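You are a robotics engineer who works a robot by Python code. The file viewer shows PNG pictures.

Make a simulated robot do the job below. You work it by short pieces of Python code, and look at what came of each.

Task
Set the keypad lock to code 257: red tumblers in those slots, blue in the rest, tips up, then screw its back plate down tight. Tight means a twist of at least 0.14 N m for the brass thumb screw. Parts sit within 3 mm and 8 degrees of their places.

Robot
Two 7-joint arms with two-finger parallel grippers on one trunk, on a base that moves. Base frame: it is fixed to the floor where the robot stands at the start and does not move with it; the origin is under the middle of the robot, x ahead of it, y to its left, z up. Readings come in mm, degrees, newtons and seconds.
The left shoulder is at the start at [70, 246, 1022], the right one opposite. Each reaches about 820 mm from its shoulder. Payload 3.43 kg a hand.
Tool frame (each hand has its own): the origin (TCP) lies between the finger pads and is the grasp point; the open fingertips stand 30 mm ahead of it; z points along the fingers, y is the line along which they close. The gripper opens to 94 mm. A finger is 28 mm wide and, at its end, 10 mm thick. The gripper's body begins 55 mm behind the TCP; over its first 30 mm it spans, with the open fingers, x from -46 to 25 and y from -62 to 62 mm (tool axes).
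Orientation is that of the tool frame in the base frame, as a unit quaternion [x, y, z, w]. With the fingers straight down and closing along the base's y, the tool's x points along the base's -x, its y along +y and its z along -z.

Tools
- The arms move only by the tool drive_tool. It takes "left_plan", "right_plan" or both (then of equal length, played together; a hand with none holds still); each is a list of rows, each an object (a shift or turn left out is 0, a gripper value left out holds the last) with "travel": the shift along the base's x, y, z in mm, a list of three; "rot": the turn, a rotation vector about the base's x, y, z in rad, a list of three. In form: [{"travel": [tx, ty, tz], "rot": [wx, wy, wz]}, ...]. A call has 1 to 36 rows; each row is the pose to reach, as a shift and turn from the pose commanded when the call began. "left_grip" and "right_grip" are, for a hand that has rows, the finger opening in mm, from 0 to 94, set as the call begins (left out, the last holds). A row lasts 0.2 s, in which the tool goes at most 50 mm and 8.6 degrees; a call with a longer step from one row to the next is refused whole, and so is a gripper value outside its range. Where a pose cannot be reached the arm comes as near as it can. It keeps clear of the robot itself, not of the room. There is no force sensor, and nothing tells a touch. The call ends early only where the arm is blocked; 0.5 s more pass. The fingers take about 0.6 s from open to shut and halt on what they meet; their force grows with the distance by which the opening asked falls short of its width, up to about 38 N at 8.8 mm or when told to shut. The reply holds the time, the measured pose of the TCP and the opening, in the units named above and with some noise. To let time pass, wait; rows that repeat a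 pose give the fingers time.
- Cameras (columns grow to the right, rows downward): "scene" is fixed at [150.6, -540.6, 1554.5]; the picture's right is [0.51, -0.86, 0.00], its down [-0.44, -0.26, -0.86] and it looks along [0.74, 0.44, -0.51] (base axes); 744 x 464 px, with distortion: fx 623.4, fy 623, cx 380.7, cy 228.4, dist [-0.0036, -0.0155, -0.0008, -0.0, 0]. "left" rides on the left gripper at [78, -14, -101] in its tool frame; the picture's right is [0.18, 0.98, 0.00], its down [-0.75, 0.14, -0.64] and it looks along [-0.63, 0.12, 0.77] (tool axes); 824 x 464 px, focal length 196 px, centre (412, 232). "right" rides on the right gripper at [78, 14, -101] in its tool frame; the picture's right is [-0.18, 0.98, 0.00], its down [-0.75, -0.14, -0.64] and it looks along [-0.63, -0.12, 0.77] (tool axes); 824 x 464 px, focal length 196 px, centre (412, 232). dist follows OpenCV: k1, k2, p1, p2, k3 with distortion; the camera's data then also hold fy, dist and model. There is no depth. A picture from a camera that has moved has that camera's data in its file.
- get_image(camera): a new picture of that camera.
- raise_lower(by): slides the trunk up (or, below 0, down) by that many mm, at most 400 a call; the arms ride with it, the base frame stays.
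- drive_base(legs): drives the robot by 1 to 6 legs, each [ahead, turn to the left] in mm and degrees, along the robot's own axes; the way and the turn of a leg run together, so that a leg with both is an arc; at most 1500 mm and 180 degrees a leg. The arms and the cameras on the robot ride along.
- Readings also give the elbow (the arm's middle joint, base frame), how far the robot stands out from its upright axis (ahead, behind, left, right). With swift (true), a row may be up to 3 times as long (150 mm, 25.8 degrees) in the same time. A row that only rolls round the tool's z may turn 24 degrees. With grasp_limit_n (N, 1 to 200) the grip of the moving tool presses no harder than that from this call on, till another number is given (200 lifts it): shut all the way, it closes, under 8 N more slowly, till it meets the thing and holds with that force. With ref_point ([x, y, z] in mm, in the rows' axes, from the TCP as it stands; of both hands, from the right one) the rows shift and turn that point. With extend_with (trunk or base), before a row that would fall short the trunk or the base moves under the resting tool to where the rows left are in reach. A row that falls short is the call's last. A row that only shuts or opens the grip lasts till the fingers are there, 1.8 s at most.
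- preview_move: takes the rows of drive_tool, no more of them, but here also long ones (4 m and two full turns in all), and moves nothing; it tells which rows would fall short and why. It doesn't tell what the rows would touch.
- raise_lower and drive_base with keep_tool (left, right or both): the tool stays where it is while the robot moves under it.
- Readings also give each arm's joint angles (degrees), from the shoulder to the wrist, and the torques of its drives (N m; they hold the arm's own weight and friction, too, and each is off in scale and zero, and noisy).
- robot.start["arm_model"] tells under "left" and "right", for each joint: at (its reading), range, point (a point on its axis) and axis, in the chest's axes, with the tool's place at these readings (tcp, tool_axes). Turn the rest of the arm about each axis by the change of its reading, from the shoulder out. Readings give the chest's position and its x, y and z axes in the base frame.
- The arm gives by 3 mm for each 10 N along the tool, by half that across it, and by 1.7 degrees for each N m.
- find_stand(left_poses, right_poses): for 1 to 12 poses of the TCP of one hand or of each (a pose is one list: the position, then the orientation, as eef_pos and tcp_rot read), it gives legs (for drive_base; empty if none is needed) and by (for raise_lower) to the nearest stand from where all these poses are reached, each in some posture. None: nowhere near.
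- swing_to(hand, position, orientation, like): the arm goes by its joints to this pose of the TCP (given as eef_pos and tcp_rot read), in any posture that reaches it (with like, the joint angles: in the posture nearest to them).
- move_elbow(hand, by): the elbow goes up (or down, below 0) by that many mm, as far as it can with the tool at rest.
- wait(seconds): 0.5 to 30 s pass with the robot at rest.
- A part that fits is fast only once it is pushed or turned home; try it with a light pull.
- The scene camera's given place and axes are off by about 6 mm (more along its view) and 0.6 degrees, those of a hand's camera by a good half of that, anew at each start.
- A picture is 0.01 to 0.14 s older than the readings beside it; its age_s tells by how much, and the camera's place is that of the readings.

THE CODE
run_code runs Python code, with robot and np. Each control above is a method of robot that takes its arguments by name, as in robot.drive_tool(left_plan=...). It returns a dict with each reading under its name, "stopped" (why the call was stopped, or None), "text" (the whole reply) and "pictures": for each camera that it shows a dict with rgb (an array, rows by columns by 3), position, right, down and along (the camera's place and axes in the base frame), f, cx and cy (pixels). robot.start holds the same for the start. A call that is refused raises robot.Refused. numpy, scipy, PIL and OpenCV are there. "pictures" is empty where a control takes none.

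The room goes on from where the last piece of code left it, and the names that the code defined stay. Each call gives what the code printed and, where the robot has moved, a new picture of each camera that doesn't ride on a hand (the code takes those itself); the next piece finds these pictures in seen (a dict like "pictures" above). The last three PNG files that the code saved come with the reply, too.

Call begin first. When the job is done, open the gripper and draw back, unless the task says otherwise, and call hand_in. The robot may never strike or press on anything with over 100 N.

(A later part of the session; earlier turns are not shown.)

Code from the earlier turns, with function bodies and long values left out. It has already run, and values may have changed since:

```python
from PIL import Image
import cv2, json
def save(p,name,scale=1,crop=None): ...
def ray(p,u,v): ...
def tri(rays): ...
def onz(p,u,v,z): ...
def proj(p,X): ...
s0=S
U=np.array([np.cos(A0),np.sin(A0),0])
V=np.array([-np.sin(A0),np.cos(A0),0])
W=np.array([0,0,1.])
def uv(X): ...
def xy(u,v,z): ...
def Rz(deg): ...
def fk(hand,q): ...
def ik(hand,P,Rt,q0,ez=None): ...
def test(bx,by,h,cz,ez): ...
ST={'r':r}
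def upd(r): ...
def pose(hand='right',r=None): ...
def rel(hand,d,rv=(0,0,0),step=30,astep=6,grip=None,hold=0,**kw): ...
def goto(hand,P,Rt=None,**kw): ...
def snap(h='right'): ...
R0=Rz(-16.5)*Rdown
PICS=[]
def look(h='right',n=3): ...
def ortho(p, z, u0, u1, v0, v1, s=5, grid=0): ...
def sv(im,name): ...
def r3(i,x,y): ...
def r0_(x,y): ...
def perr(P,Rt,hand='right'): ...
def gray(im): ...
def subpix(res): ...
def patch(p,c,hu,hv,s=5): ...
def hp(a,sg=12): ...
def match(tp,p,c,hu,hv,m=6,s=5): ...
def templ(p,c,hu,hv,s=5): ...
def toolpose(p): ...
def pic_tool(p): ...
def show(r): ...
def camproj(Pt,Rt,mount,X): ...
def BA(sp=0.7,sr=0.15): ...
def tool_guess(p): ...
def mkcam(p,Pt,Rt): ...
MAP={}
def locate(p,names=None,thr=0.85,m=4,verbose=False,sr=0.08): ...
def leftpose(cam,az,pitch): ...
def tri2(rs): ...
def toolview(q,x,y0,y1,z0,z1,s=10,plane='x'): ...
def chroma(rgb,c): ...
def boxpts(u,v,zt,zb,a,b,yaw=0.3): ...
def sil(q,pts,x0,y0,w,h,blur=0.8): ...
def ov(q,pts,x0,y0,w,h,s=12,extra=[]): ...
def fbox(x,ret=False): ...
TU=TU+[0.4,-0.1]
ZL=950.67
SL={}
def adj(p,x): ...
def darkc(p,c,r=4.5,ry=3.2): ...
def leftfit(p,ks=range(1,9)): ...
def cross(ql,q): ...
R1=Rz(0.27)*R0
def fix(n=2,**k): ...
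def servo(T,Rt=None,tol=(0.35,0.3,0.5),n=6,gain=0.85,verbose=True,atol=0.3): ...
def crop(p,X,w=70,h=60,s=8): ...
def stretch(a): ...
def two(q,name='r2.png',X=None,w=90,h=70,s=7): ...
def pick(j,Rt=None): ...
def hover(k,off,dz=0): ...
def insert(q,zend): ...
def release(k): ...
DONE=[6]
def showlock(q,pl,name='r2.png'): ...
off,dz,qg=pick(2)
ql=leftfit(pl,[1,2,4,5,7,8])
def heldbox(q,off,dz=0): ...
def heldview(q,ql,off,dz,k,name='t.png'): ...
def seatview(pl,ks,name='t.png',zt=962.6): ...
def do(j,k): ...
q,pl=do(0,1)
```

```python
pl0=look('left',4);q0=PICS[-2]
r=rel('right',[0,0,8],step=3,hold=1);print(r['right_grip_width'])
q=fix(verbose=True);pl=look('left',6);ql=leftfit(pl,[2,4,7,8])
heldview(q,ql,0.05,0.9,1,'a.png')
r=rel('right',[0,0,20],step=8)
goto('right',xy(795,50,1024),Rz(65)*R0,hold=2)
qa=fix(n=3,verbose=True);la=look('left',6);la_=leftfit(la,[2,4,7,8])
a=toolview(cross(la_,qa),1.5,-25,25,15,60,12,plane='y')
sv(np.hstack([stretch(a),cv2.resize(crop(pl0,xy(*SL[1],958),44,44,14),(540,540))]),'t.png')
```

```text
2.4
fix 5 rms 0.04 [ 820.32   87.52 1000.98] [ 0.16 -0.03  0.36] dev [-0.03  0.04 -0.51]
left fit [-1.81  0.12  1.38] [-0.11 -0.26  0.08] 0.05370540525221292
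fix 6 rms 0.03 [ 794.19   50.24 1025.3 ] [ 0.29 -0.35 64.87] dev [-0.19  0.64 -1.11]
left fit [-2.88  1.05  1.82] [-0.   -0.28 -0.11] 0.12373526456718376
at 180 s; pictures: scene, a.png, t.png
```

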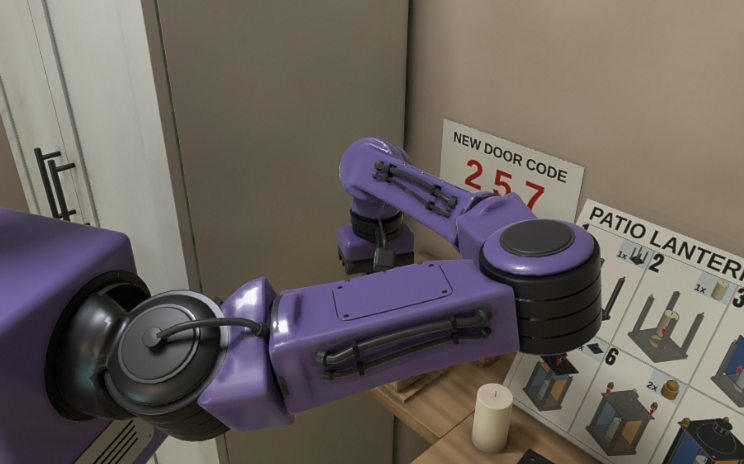

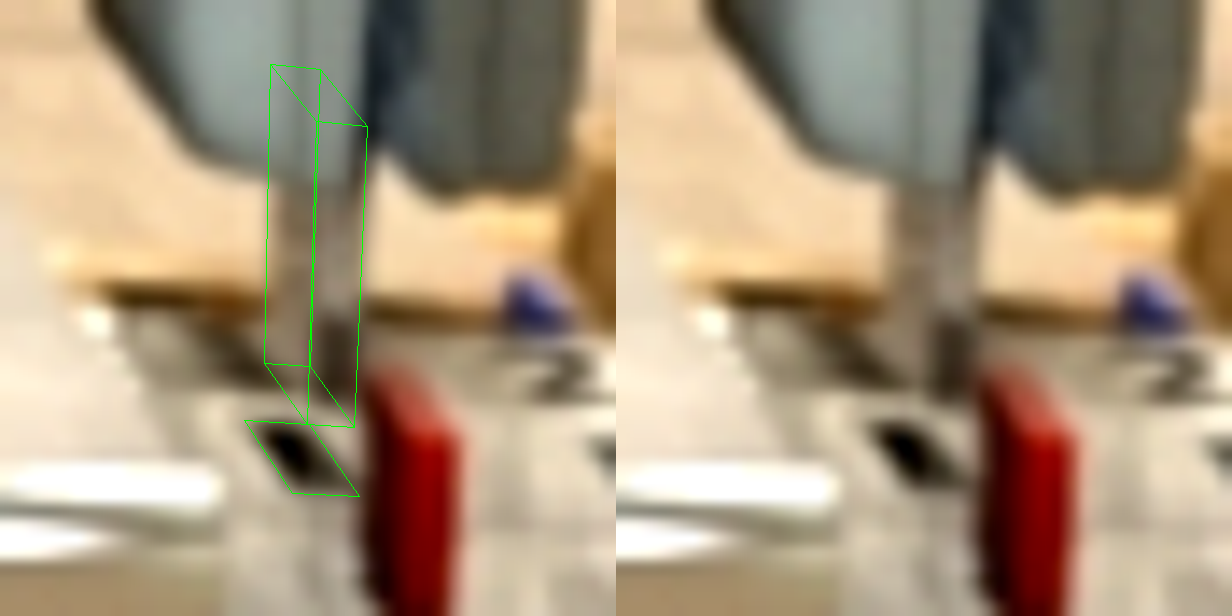

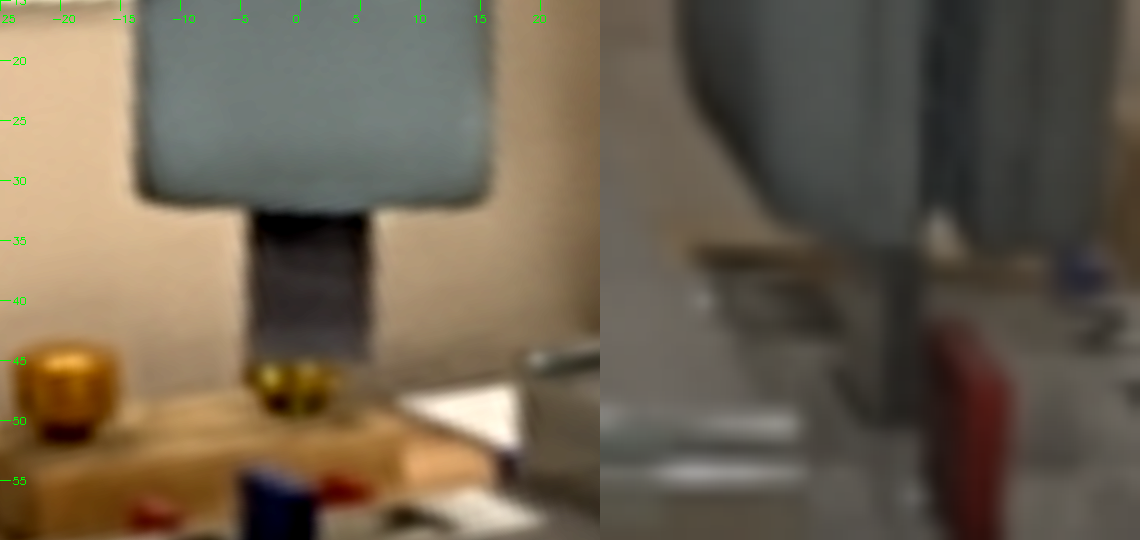

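```python
def place(k,off,dz):
    T=np.array([SL[k][0]+off,SL[k][1]]);zc=ZL+45.3+dz
    goto('right',xy(*T,1020),R1)
    goto('right',xy(*T,zc+5),R1,step=10,hold=1)
    for a in range(5):
        q=servo([*T,zc+1.8],tol=(0.35,0.3,0.6),atol=0.5,n=8);z=uv(q['P'])[2]
        assert len(q['used'])>=3
        rel('right',[0,0,zc-2.2-z],step=2,hold=1);q=fix();t=uv(q['P']);print('  step',t[:2]-T,t[2]-zc,ST['r']['right_joint torques'])
        if t[2]-zc<-1.2:break
        rel('right',[0,0,4],step=2,hold=1)
    else: raise Exception('not in')
    e=T-t[:2]
    rel('right',xy(*(0.5*e),-4),step=2,hold=1);q=fix();t2=uv(q['P']);print('  step',t2[:2]-T,t2[2]-zc)
    assert t2[2]-zc<-4
    rel('right',[0,0,zc-12-t2[2]],step=2.5,hold=1);q=fix();t2=uv(q['P']);print('  step',t2[:2]-T,t2[2]-zc,ST['r']['right_joint torques'])
    assert t2[2]-zc<-10.3
    q,pl=release(k);DONE.append(k);return q,pl
goto('right',xy(815,70,1025),R1)
q,pl=place(1,0.0,0.0);showlock(q,pl,'a.png')
```

```text
servo 6 at [821.5   87.63 998.  ] err [-0.2   0.12 -0.23] rot [-0.01  0.03 -0.04] feat 5
  step [0.39 0.06] -2.6075683449820417 [13.64, -3.35, 8.58, -0.87, 0.15, 0.07, -0.01]
  step [0.29 0.11] -6.631219644644375
  step [0.15 0.31] -11.522559722819665 [12.5, -3.64, 7.82, 0.24, 0.59, 0.15, -0.05]
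fix 8 rms 0.02 [ 850.77   59.81 1015.95] [-0.   -0.11  0.31] dev [0.57 0.7  0.25]
at 194 s; pictures: scene, a.png
```

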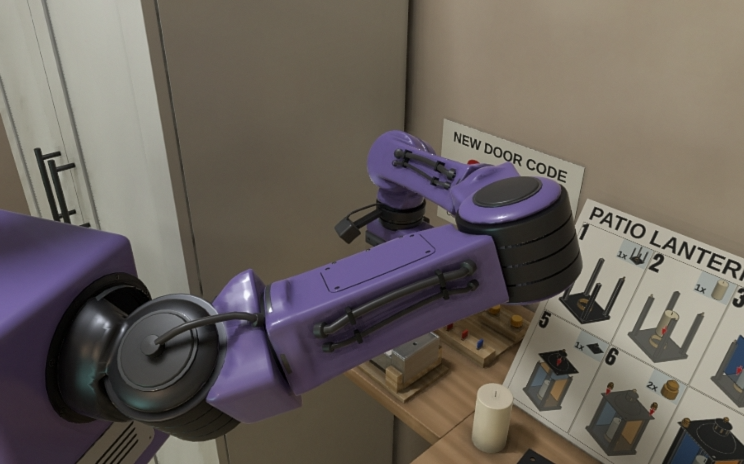

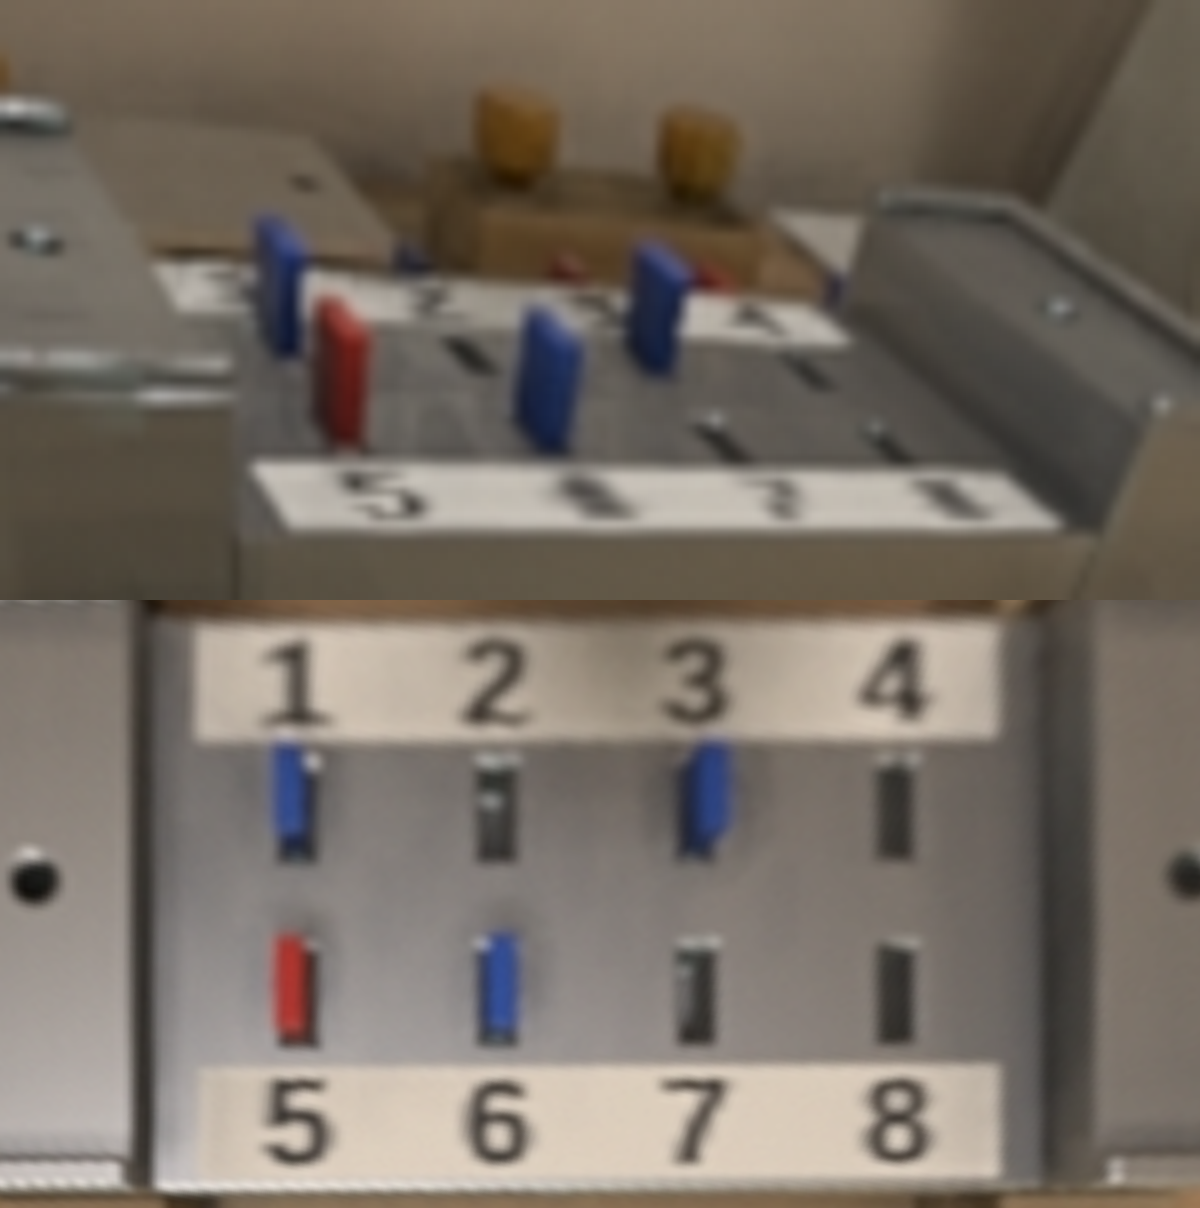

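```python
def do(j,k,Rt=None):
    off,dz,qg=pick(j,Rt);print('off',off,dz)
    return place(k,off,dz)
q,pl=do(4,4)
q,pl=do(5,2);showlock(q,pl,'a.png')
```

```text
servo 2 at [914.85  36.19 965.01] err [ 0.67 -0.54 -0.01] rot [-0.06  0.41 -0.04] feat 4
servo 2 at [915.77  35.77 952.85] err [-0.25 -0.12  0.15] rot [-0.3  -0.1  -0.01] feat 4
fix 4 rms 0.06 [916.31  35.38 953.12] [ 0.38 -0.01  0.26] dev [-0.04 -0.84 -0.83]
width 2.5 2.5
off 0.7910716374366302 0.12084016008293474
servo 2 at [822.76  13.29 997.41] err [-0.31 -0.15  0.48] rot [-0.1   0.03 -0.01] feat 6
  step [0.42 0.76] -0.6583608228676212 [11.6, -5.0, 8.23, 0.12, 0.06, 0.14, -0.02]
servo 0 at [822.21  13.04 997.8 ] err [0.24 0.1  0.09] rot [-0.13  0.05  0.  ] feat 6
  step [ 0.52 -0.01] -1.523050874437331 [11.41, -5.02, 8.75, -0.16, -0.04, 0.08, -0.03]
  step [-0.26  0.09] -4.749918607147265
  step [0.66 0.12] -11.859011459296767 [11.56, -5.07, 8.88, -0.26, 0.01, 0.34, 0.01]
fix 8 rms 0.03 [ 847.53   60.2  1016.03] [-0.04  0.11  0.31] dev [ 0.07 -0.53 -0.28]
no fix ['d2']
no fix ['d2']
servo 1 at [916.5    5.39 964.45] err [-0.85  0.26  0.55] rot [ 0.04 -0.23  0.31] feat 0
Traceback (most recent call last):
  File "code41", line 6, in <module>
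    q,pl=do(5,2);showlock(q,pl,'a.png')
         ~~^^^^^
  File "code41", line 3, in do
    off,dz,qg=pick(j,Rt);print('off',off,dz)
              ~~~~^^^^^^
  File "code35", line 8, in pick
    assert len(q.get('used',[]))>=2
           ^^^^^^^^^^^^^^^^^^^^^^^^
AssertionError
at 218 s; pictures: scene
```

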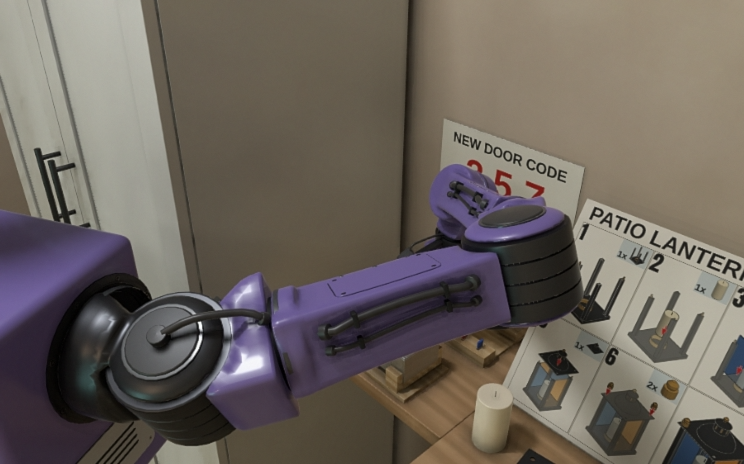

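```python
p=look();q=mkcam(p,*tool_guess(p));save(p,'r.png',1.5)
for k in ['d1','d2','d3','d4']:
    c,tp,hu,hv=MAP[k];print(k,match(tp,q,c,hu,hv,4))
sv(ortho(q,ZL,805,860,-40,110,7,5),'o1.png')
```

```text
d1 (array([572.43,  31.09]), 0.7658240795135498, array([838.17,  87.98, 950.67]))
d2 (array([510.06,  46.07]), 0.8748173117637634, array([837.94,  63.3 , 950.67]))
d3 (array([451.57,  61.22]), 0.8436001539230347, array([838.08,  38.51, 950.67]))
d4 (array([397.14,  75.99]), 0.8169131875038147, array([838.46,  13.67, 950.67]))
at 218 s; pictures: r.png, o1.png
```

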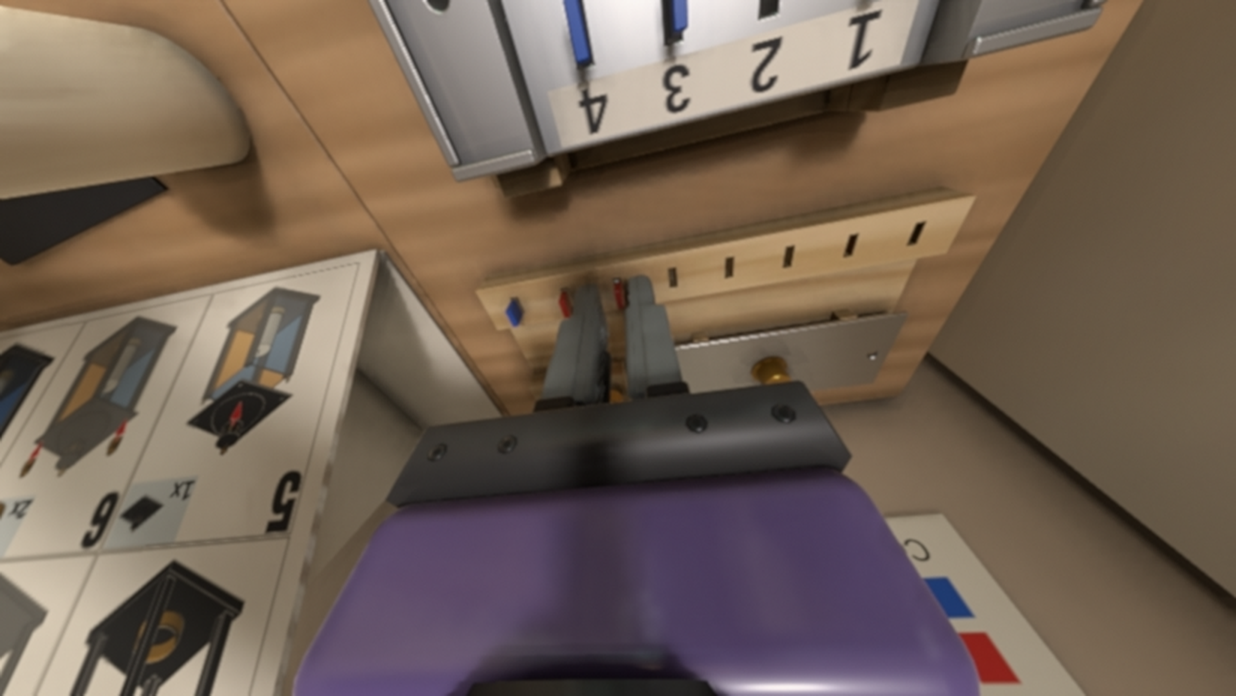

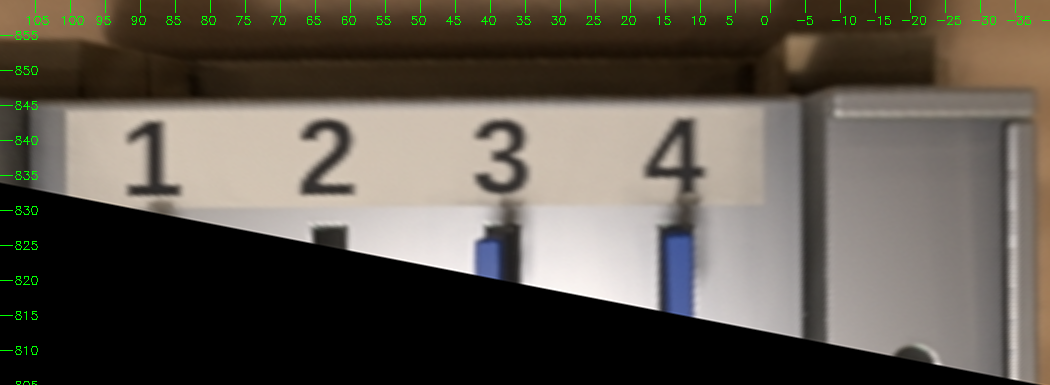

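```python
def ortho(p,z,u0,u1,v0,v1,s=5,grid=0):
    us=u1-(np.arange(int(round((u1-u0)*s)))+.5)/s; vs=v1-(np.arange(int(round((v1-v0)*s)))+.5)/s
    vv,uu=np.meshgrid(vs,us)
    X=uu[...,None]*U+vv[...,None]*V+z*W
    px=proj(p,X.reshape(-1,3)).reshape(uu.shape+(2,)).astype(np.float32)
    im=cv2.remap(p['rgb'],px[...,0]-0.5,px[...,1]-0.5,cv2.INTER_CUBIC,borderMode=cv2.BORDER_REPLICATE)
    if grid:
        for u in np.arange(np.ceil(u0/grid)*grid,u1,grid):
            y=int((u1-u)*s);cv2.line(im,(0,y),(12,y),(0,255,0),1);cv2.putText(im,str(int(u)),(14,y+4),0,0.4,(0,255,0),1)
        for v in np.arange(np.ceil(v0/grid)*grid,v1,grid):
            x=int((v1-v)*s);cv2.line(im,(x,0),(x,12),(0,255,0),1);cv2.putText(im,str(int(v)),(x-10,24),0,0.4,(0,255,0),1)
    return im
qA=locate(p,thr=0.7,verbose=True)
rel('right',[0,0,40]);goto('right',xy(885,110,1005),R1,hold=2);qB=fix(n=3,thr=0.75,verbose=True)
goto('right',xy(870,-10,1015),R1,hold=2);qC=fix(n=3,thr=0.75,verbose=True)
def blob(q,c,hu,hv,fr=0.7):
    g=cv2.GaussianBlur(gray(ortho(q,c[2],c[0]-hu,c[0]+hu,c[1]-hv,c[1]+hv,6)),(0,0),1.5);w=np.clip(np.median(g)*fr-g,0,None);w=np.minimum(w,w.max()*0.4)
    gx,gy=np.meshgrid(np.arange(g.shape[1])+.5,np.arange(g.shape[0])+.5)
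    return xy(c[0]+hu-(gy*w).sum()/w.sum()/6,c[1]+hv-(gx*w).sum()/w.sum()/6,c[2])
for j in range(5):
    qs=[qA,qB,qC] if j<3 else [qA,qC]
    X,e=tri([ray(q,*proj(q,blob(q,[*TU[j],917.5],10,7))) for q in qs]);print(j,uv(X),np.array(e),TU[j])
save(qC,'r.png',1.5)
sv(np.vstack([ortho(q,917.5,895,935,-70,175,5,10) for q in (qA,qB,qC)]),'o1.png')
```

```text
fix 4 rms 0.11 [916.55   4.77 964.91] [ 0.    0.23 -0.18] dev [ 0.05 -0.62  0.46]
fix 8 rms 0.03 [ 884.77  110.38 1004.73] [0.05 0.12 0.27] dev [ 0.74 -0.6   0.23]
fix 8 rms 0.05 [ 868.29  -11.05 1014.89] [ 0.21 -0.03  0.33] dev [-0.7   0.13 -0.16]
0 [914.82 155.84 918.11] [0.08 0.13 0.1 ] [915.   155.65]
code43:20: RuntimeWarning: invalid value encountered in scalar divide
  return xy(c[0]+hu-(gy*w).sum()/w.sum()/6,c[1]+hv-(gx*w).sum()/w.sum()/6,c[2])
1 [nan nan nan] [nan nan nan] [915.13 125.65]
2 [913.05  93.63 922.82] [0.54 1.43 0.93] [915.26  95.65]
3 [914.34  65.42 919.1 ] [0.05 0.05] [915.39  65.65]
4 [915.01  35.83 917.76] [0.01 0.01] [915.52  35.65]
at 223 s; pictures: scene, r.png, o1.png
```

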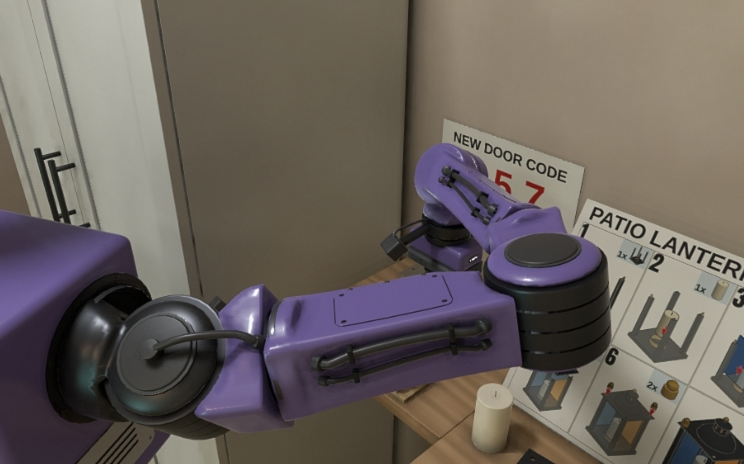

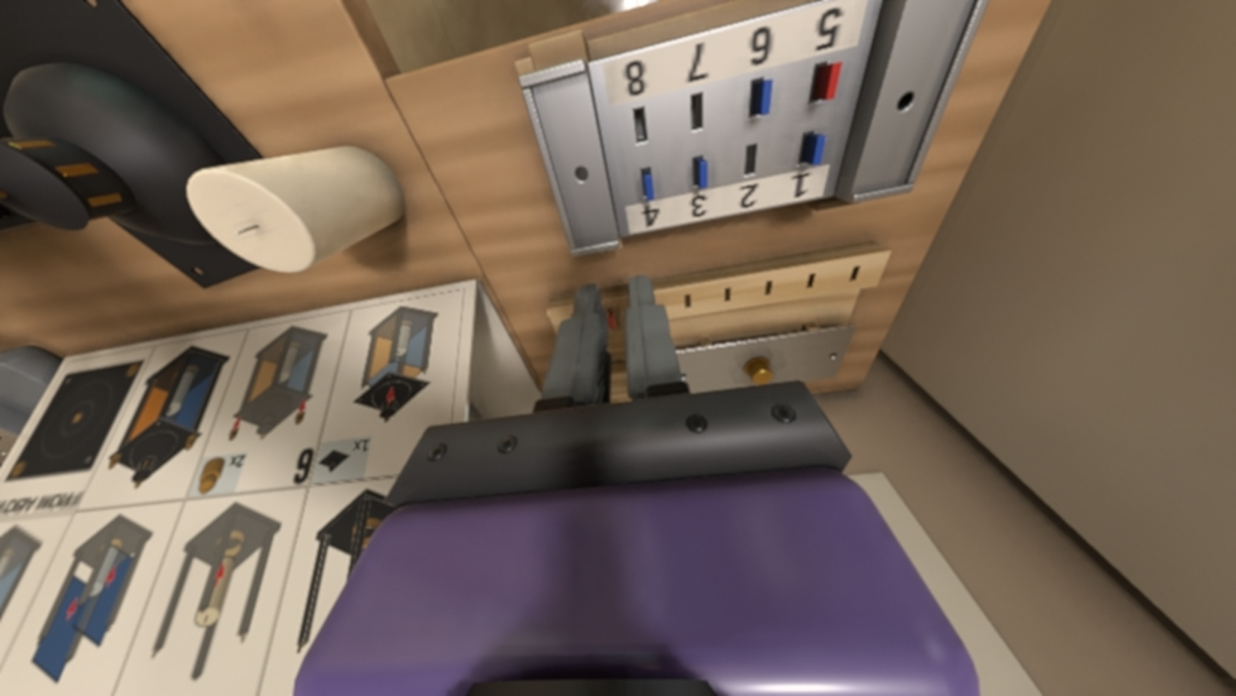

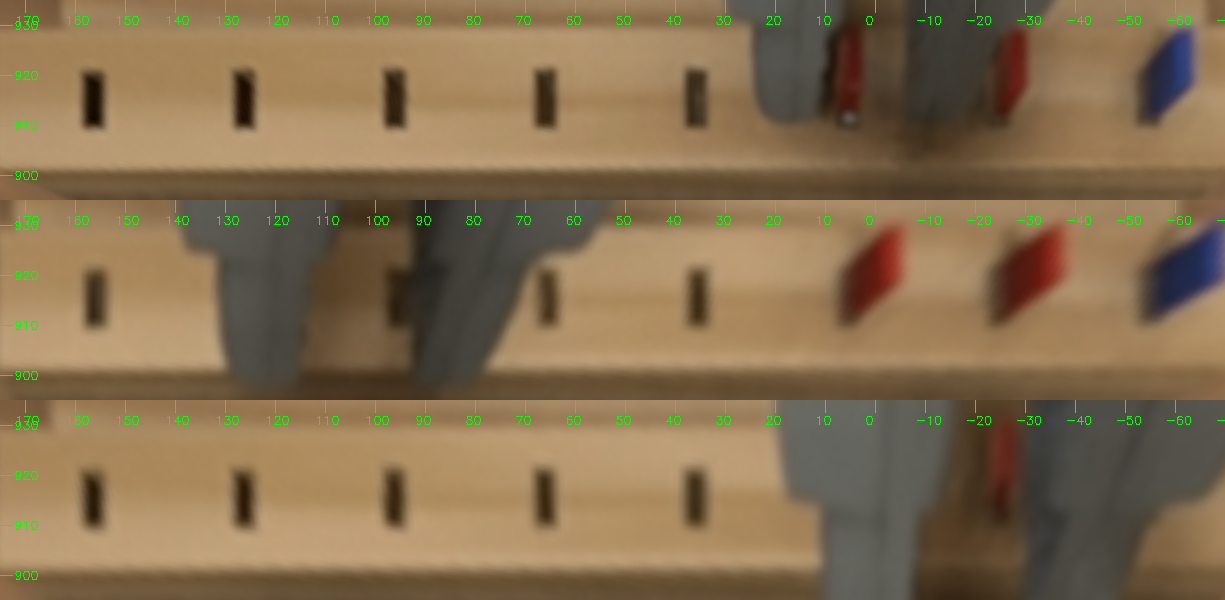

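```python
for j in range(5):
    c=np.array([TU[j][0]-0.3,TU[j][1]+0.15,918.]);
    MAP['rk%d'%j]=(c,templ(qA,c,9,6),9,6)
save(qA,'a.png',4,(150,140,350,464))
def plane(p,a,b):
    o,d1=ray(p,*a);_,d2=ray(p,*b);n=np.cross(d1,d2);return o,n/np.linalg.norm(n)
print('BL corner',uv(tri([ray(qA,380/1.5,250/1.5),ray(qC,476/1.5,280/1.5),r3(2,55,437),r3(3,22,267)])[0]))
pls=[plane(qA,(388/1.5,252/1.5),(305/1.5,620/1.5)),plane(s0,(1177/2,398/2),(1003/2,780/2)),plane(PICS[2],(200+62/3,445/3),(200+5/3,640/3))]
for z in (920,980,1010,1060,1100):
    A=np.array([n[:2] for o,n in pls]);b=np.array([n@o-n[2]*z for o,n in pls]);X=np.r_[np.linalg.lstsq(A,b,rcond=None)[0],z];print(uv(X),A@X[:2]-b)
# rail ends in the tool frame, on planes x=20,25
for (a,b) in [(388,500),(430,428),(802,382),(850,457),(400,507),(853,480)]:
    o,d=ray(qA,a/1.5,b/1.5);o=qA['Rt'].inv().apply(o-qA['P']);d=qA['Rt'].inv().apply(d)
    print((a,b),o+d*(25-o[0])/d[0],o+d*(18-o[0])/d[0])
```

```text
BL corner [ 875.78 -128.11  899.55]
[ 880.97 -114.45  920.  ] [-0.36 -0.04  0.35]
[ 916.27 -114.72  980.  ] [-0.95 -0.11  0.94]
[ 933.91 -114.85 1010.  ] [-1.25 -0.14  1.23]
[ 963.33 -115.07 1060.  ] [-1.74 -0.2   1.71]
[ 986.86 -115.25 1100.  ] [-2.14 -0.24  2.1 ]
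(388, 500) [ 25.   -45.21 -73.45] [ 18.   -52.96 -69.93]
(430, 428) [ 25.   -45.03 -55.43] [ 18.   -52.76 -49.6 ]
(802, 382) [ 25.    46.3  -55.75] [ 18.    50.29 -49.96]
(850, 457) [ 25.    46.08 -73.7 ] [ 18.    50.04 -70.21]
(400, 507) [ 25.   -41.26 -75.17] [ 18.   -48.5  -71.87]
(853, 480) [ 25.    44.33 -77.62] [ 18.    48.06 -74.63]
at 223 s; pictures: a.png
```

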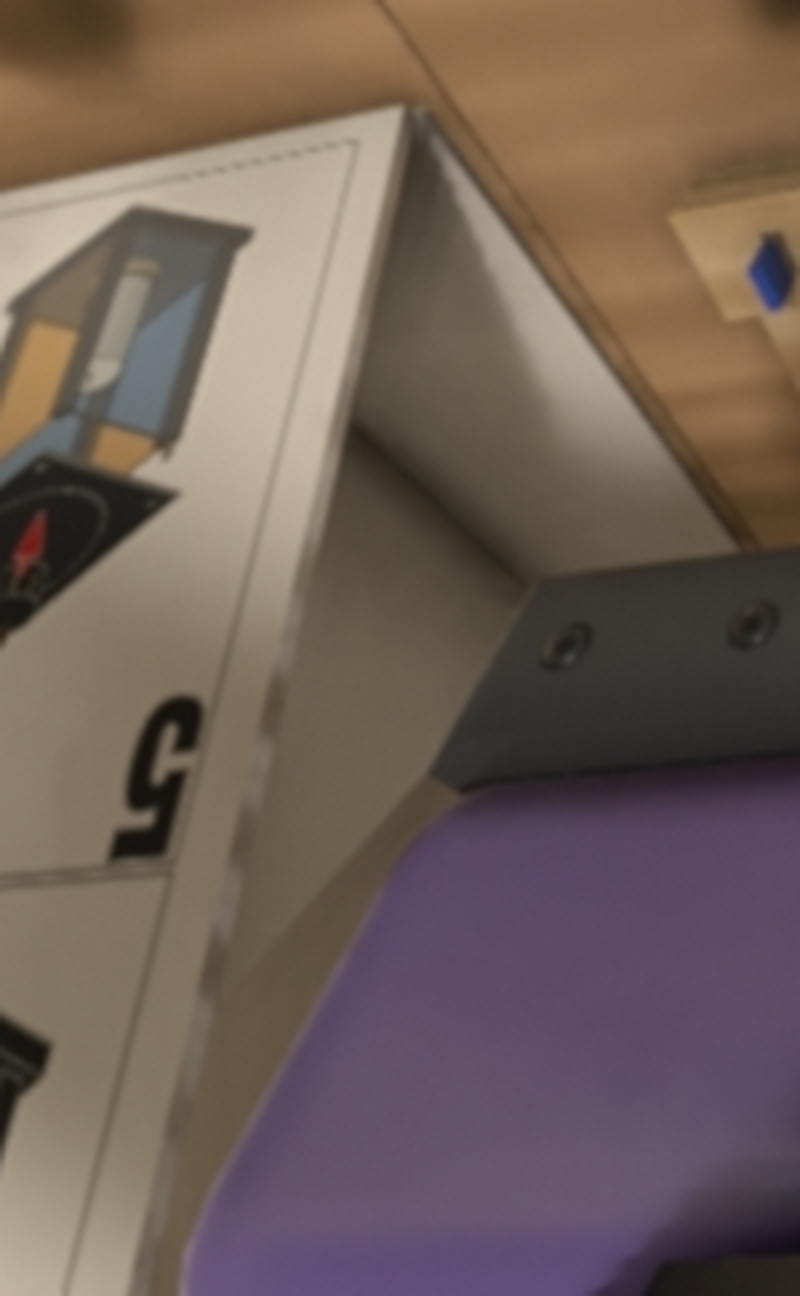

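```python
def fix(n=2,**k):
    k.setdefault('thr',0.8)
    return locate(look(n=n),**k)
q,pl=do(5,2)
q,pl=do(6,7);showlock(q,pl,'a.png')
```

```text
servo 1 at [916.15   5.31 965.72] err [-0.5   0.34 -0.72] rot [-0.08 -0.19  0.03] feat 9
servo 5 at [915.78   5.76 953.39] err [-0.13 -0.11 -0.39] rot [-0.12 -0.23  0.  ] feat 9
fix 9 rms 0.09 [915.59   6.16 953.35] [-0.18 -0.05  0.27] dev [ 0.23 -0.76  0.2 ]
width 2.5 2.5
off -0.05681921563927972 0.3458334554866269
servo 2 at [821.42  62.93 997.57] err [-0.06 -0.05  0.55] rot [ 0.15  0.15 -0.08] feat 9
  step [0.36 0.39] -1.6008835120451295 [11.8, -3.32, 8.13, -0.55, 0.37, 0.23, -0.01]
  step [0.59 0.29] -6.004351218467718
  step [0.58 0.03] -12.523292881448356 [12.47, -3.97, 8.32, -0.17, 0.4, 0.15, -0.04]
fix 11 rms 0.04 [ 850.32   59.11 1016.42] [0.1  0.1  0.33] dev [ 0.03 -0.46  0.6 ]
servo 1 at [915.59 -24.16 965.48] err [ 0.19 -0.19 -0.48] rot [0.21 0.17 0.07] feat 9
servo 2 at [915.87 -24.65 952.92] err [-0.09  0.3   0.08] rot [-0.17 -0.11  0.07] feat 8
fix 8 rms 0.13 [915.47 -24.34 953.15] [0.2  0.1  0.19] dev [ 0.71 -1.25  0.1 ]
width 2.4 2.4
off -0.30765979462501036 0.15067787025657253
servo 3 at [798.07  37.95 997.82] err [0.22 0.16 0.1 ] rot [ 0.06 -0.1   0.04] feat 10
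  step [ 0.54 -0.03] -1.4165422408458426 [10.97, -4.18, 7.96, 0.22, 0.23, 0.1, 0.01]
  step [ 0.4  -0.06] -5.754012654886765
  step [ 0.44 -0.02] -11.436079564808324 [10.65, -4.57, 7.71, 0.67, 0.53, 0.19, -0.01]
fix 11 rms 0.04 [ 850.1    59.7  1015.27] [0.11 0.35 0.29] dev [ 0.83 -0.59 -0.23]
at 260 s; pictures: scene, a.png
```

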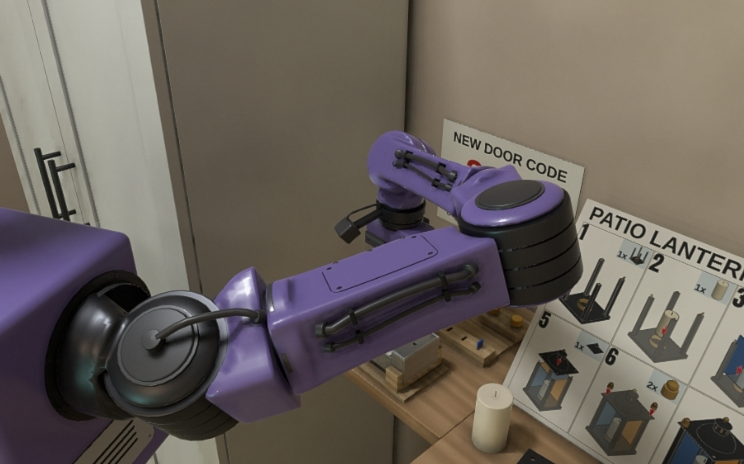

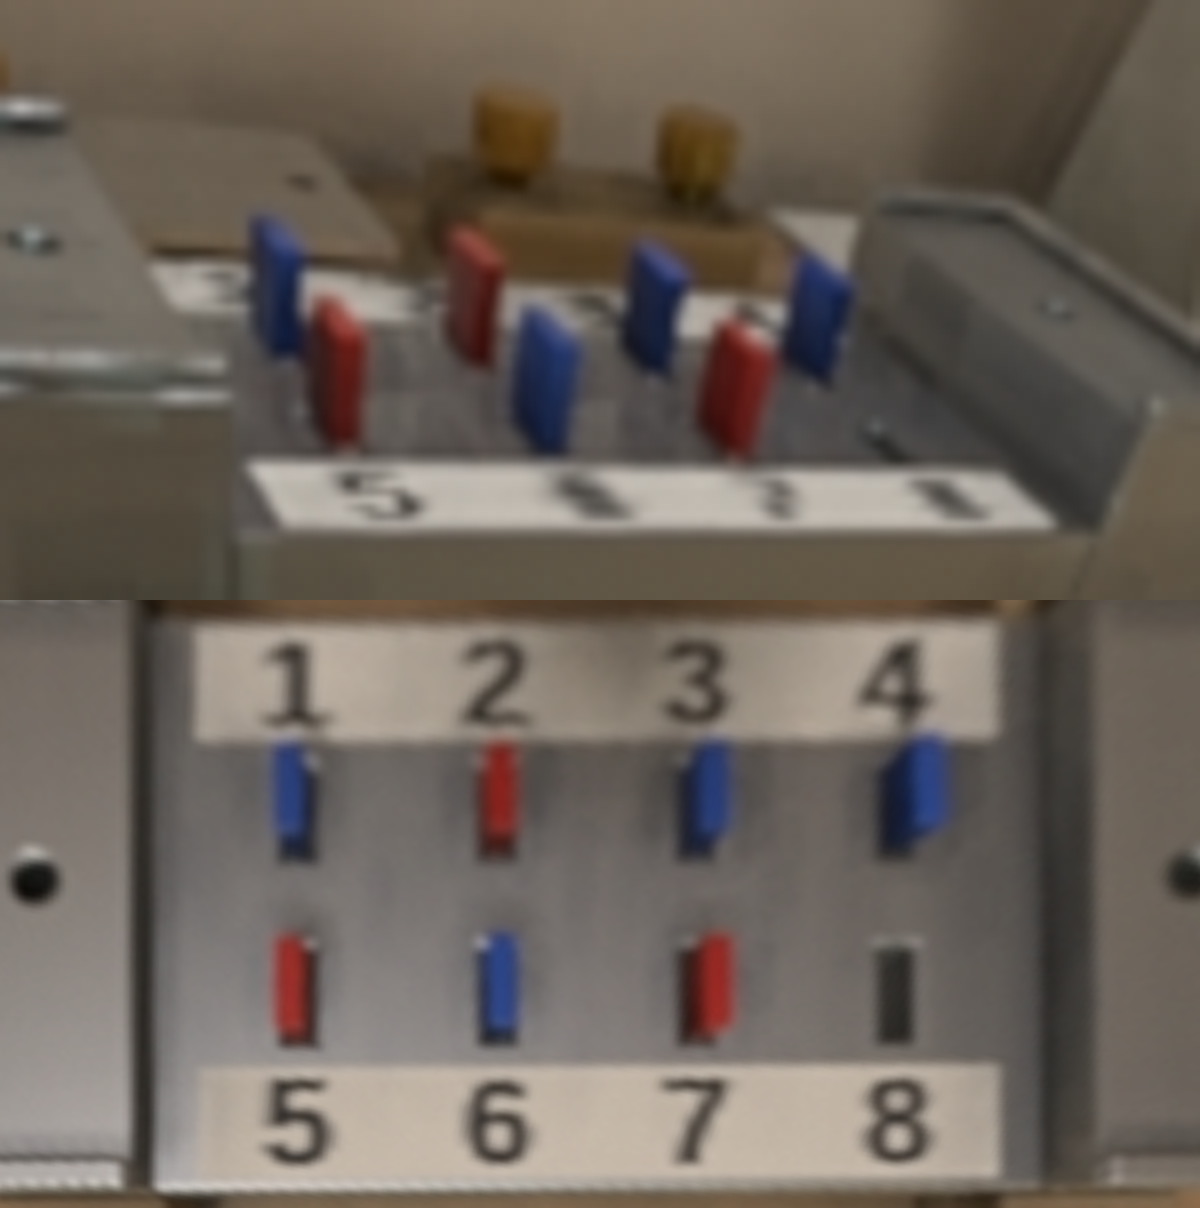

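```python
goto('right',xy(915.9,-25,1012),R1,grip=14)
goto('right',xy(915.9,-25,970),R1,step=20)
goto('right',xy(915.9,-50,968),R1,step=8,hold=1)
q=fix(verbose=True);save(q,'r.png',1.5);pl=look('left');save(pl,'l.png',3,(320,0,620,160))
print(ST['r']['right_joint angles'],uv(np.array(ST['r']['right_elbow'])))
```

```text
fix 7 rms 0.10 [915.56 -50.44 967.56] [-0.06 -0.11  0.25] dev [-0.39 -0.65 -0.64]
[118.5, 68.1, 47.9, 93.5, -54.4, -88.5, 74.5] [ 682.55 -274.45 1241.2 ]
at 264 s; pictures: scene, r.png, l.png
```

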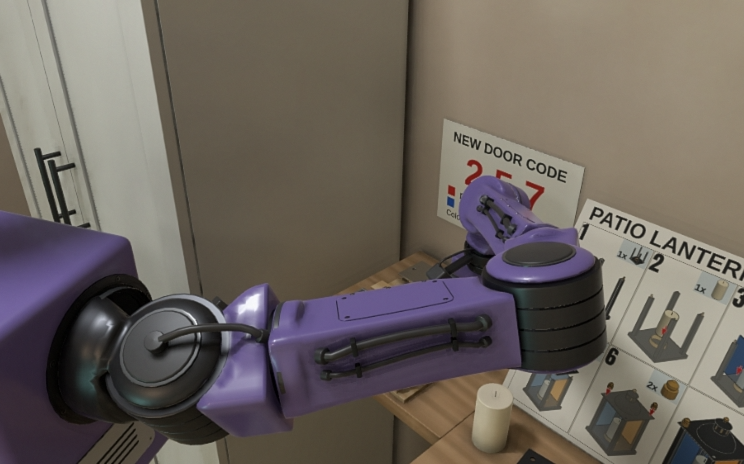

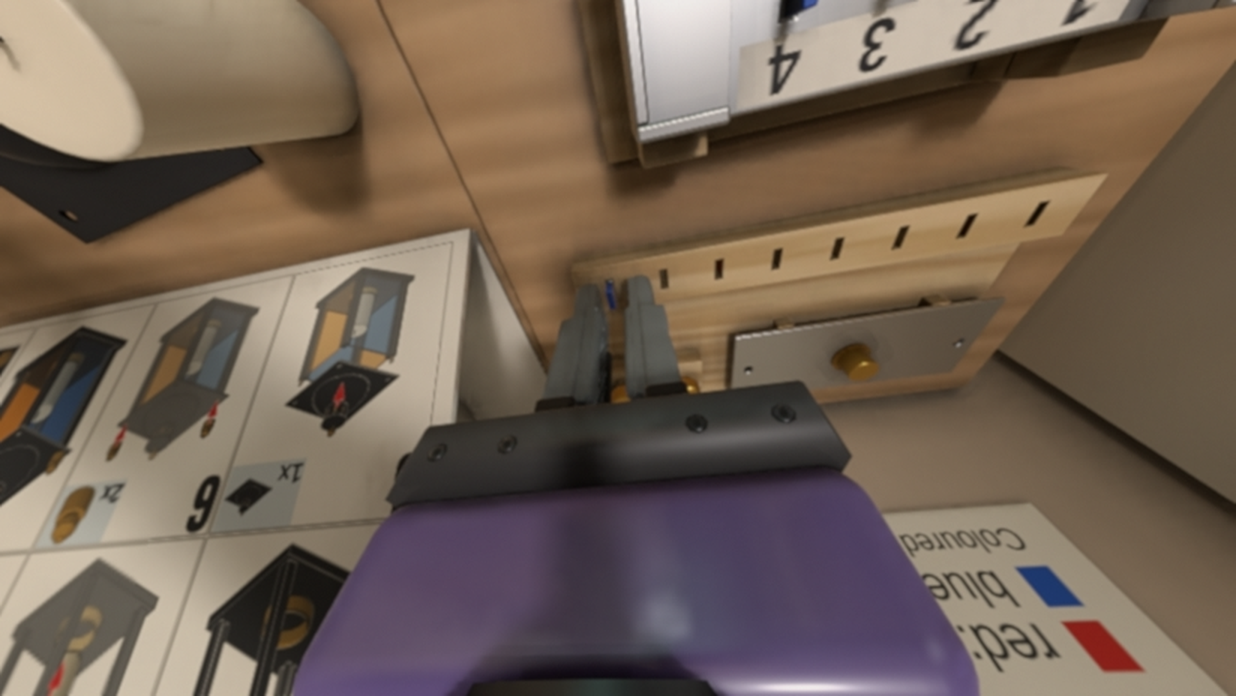

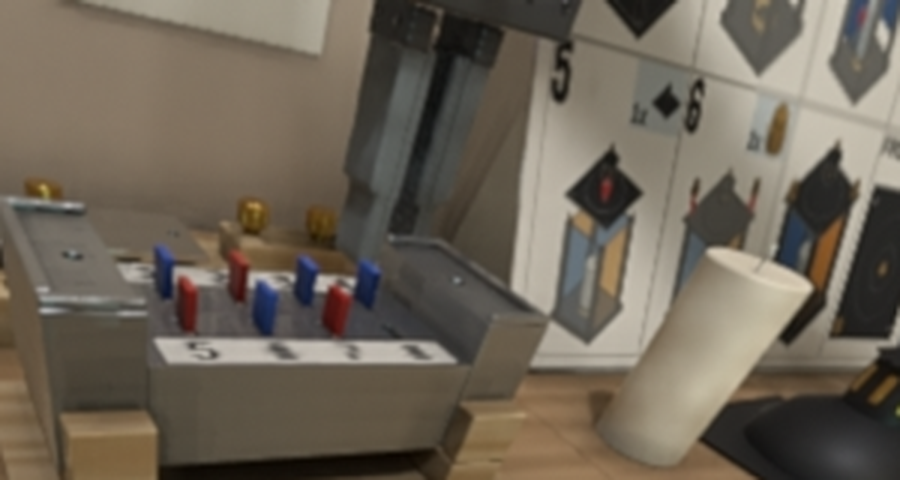

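```python
qE=q
pls=[plane(qA,(150+418/4,140+110/4),(150+165/4,140+1200/4)),plane(qE,(473/1.5,232/1.5),(458/1.5,418/1.5))]
ve=[]
for z in (910,980,1010,1060):
    A=np.array([n[:2] for o,n in pls]);b=np.array([n@o-n[2]*z for o,n in pls]);X=np.r_[np.linalg.solve(A,b),z];print(uv(X));ve.append(uv(X)[1])
assert max(ve)<-110
q,pl=do(7,8);showlock(q,pl,'a.png')
```

```text
[ 879.65 -123.99  910.  ]
[ 916.91 -120.9   980.  ]
[ 932.88 -119.58 1010.  ]
[ 959.49 -117.38 1060.  ]
servo 1 at [915.43 -54.67 964.79] err [0.48 0.32 0.21] rot [0.07 0.13 0.03] feat 7
servo 1 at [915.71 -54.26 953.03] err [ 0.2  -0.09 -0.03] rot [0.1  0.02 0.01] feat 7
fix 7 rms 0.12 [915.32 -54.14 953.02] [-0.04 -0.04  0.27] dev [-0.05 -0.09  0.04]
width 2.5 2.5
off -0.5867139016390865 0.022421275407282337
servo 1 at [798.17  13.22 998.34] err [-0.04  0.02 -0.55] rot [ 0.1  -0.09 -0.07] feat 9
  step [ 0.74 -0.14] -2.2806744174267806 [10.81, -4.7, 8.62, -0.13, -0.01, 0.18, -0.05]
  step [0.54 0.04] -6.430648626664038
  step [ 0.57 -0.02] -11.873939720594308 [10.1, -5.32, 8.02, 1.0, 0.59, 0.47, -0.03]
fix 11 rms 0.05 [ 849.03   62.3  1015.22] [-0.17  0.09  0.21] dev [ 0.21 -0.84 -0.61]
at 280 s; pictures: scene, a.png
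```

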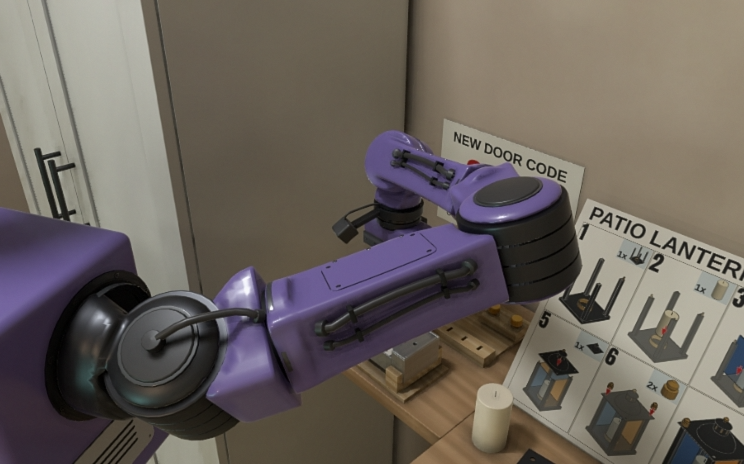

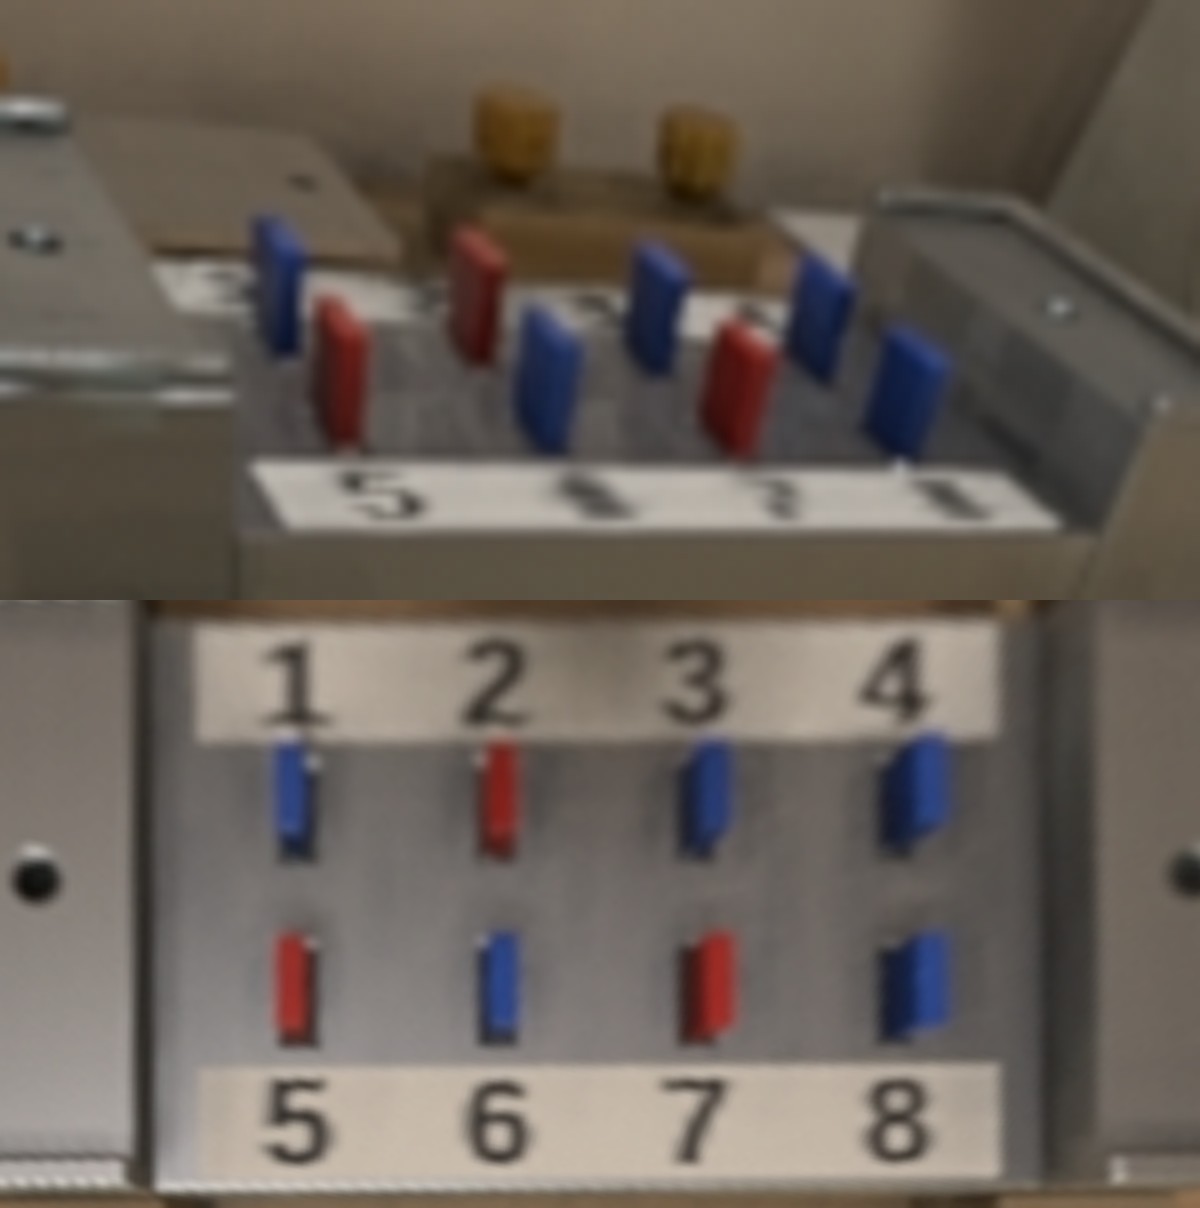

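```python
V2=[]
rel('right',[0,0,0],grip=94)
for (u,v,z,yaw) in [(812,50,1015,0),(812,117,1020,0),(812,-16,1020,0),(860,50,1040,0),(905,50,1005,0),(940,100,1000,0),(940,-10,1000,0),(990,96,1000,0),(990,30,1000,0),(990,-20,1000,0),(990,150,1000,0)]:
    goto('right',xy(u,v,z),Rz(yaw)*R1,hold=2)
    q=fix(n=3,verbose=True);V2.append(q)
goto('right',xy(960,96,1010),R1)
sv(np.vstack([ortho(V2[i],919,955,1040,-85,185,4.5,10) for i in (5,7,9)]),'o1.png')
sv(np.vstack([ortho(V2[i],930,735,800,-70,170,5,10) for i in (0,1,2,3)]),'o2.png')
```

```text
fix 11 rms 0.04 [ 814.54   49.86 1014.92] [ 0.04 -0.07  0.24] dev [ 0.09 -0.14  0.07]
fix 11 rms 0.06 [ 813.62  116.7  1020.31] [-0.15  0.12  0.23] dev [ 0.58 -0.23 -0.53]
fix 8 rms 0.04 [ 811.14  -17.17 1019.73] [ 0.13 -0.02  0.31] dev [-0.18 -0.06 -0.05]
fix 12 rms 0.07 [ 860.42   48.19 1039.89] [-0.01  0.23  0.3 ] dev [ 0.47 -0.19 -0.74]
fix 9 rms 0.13 [ 902.81   49.05 1004.22] [0.04 0.25 0.21] dev [ 0.47 -0.7  -0.2 ]
fix 9 rms 0.16 [ 941.16  100.94 1000.81] [ 0.35 -0.05  0.28] dev [ 0.98 -0.64  0.17]
fix 5 rms 0.09 [ 943.85  -10.81 1001.23] [0.08 0.12 0.3 ] dev [-0.81 -1.42 -0.6 ]
fix 5 rms 0.14 [990.15  93.67 997.81] [-0.04 -0.17  0.17] dev [ 0.18 -1.12 -1.12]
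fix 5 rms 0.12 [989.99  30.03 999.9 ] [-0.01 -0.33  0.29] dev [-0.06 -0.77 -0.97]
fix 5 rms 0.12 [990.26 -20.54 998.58] [0.12 0.32 0.26] dev [-0.49 -1.35 -0.2 ]
fix 5 rms 0.09 [989.45 149.31 999.22] [-0.04 -0.28 -0.08] dev [ 0.39 -1.24 -0.56]
at 297 s; pictures: scene, o1.png, o2.png
```

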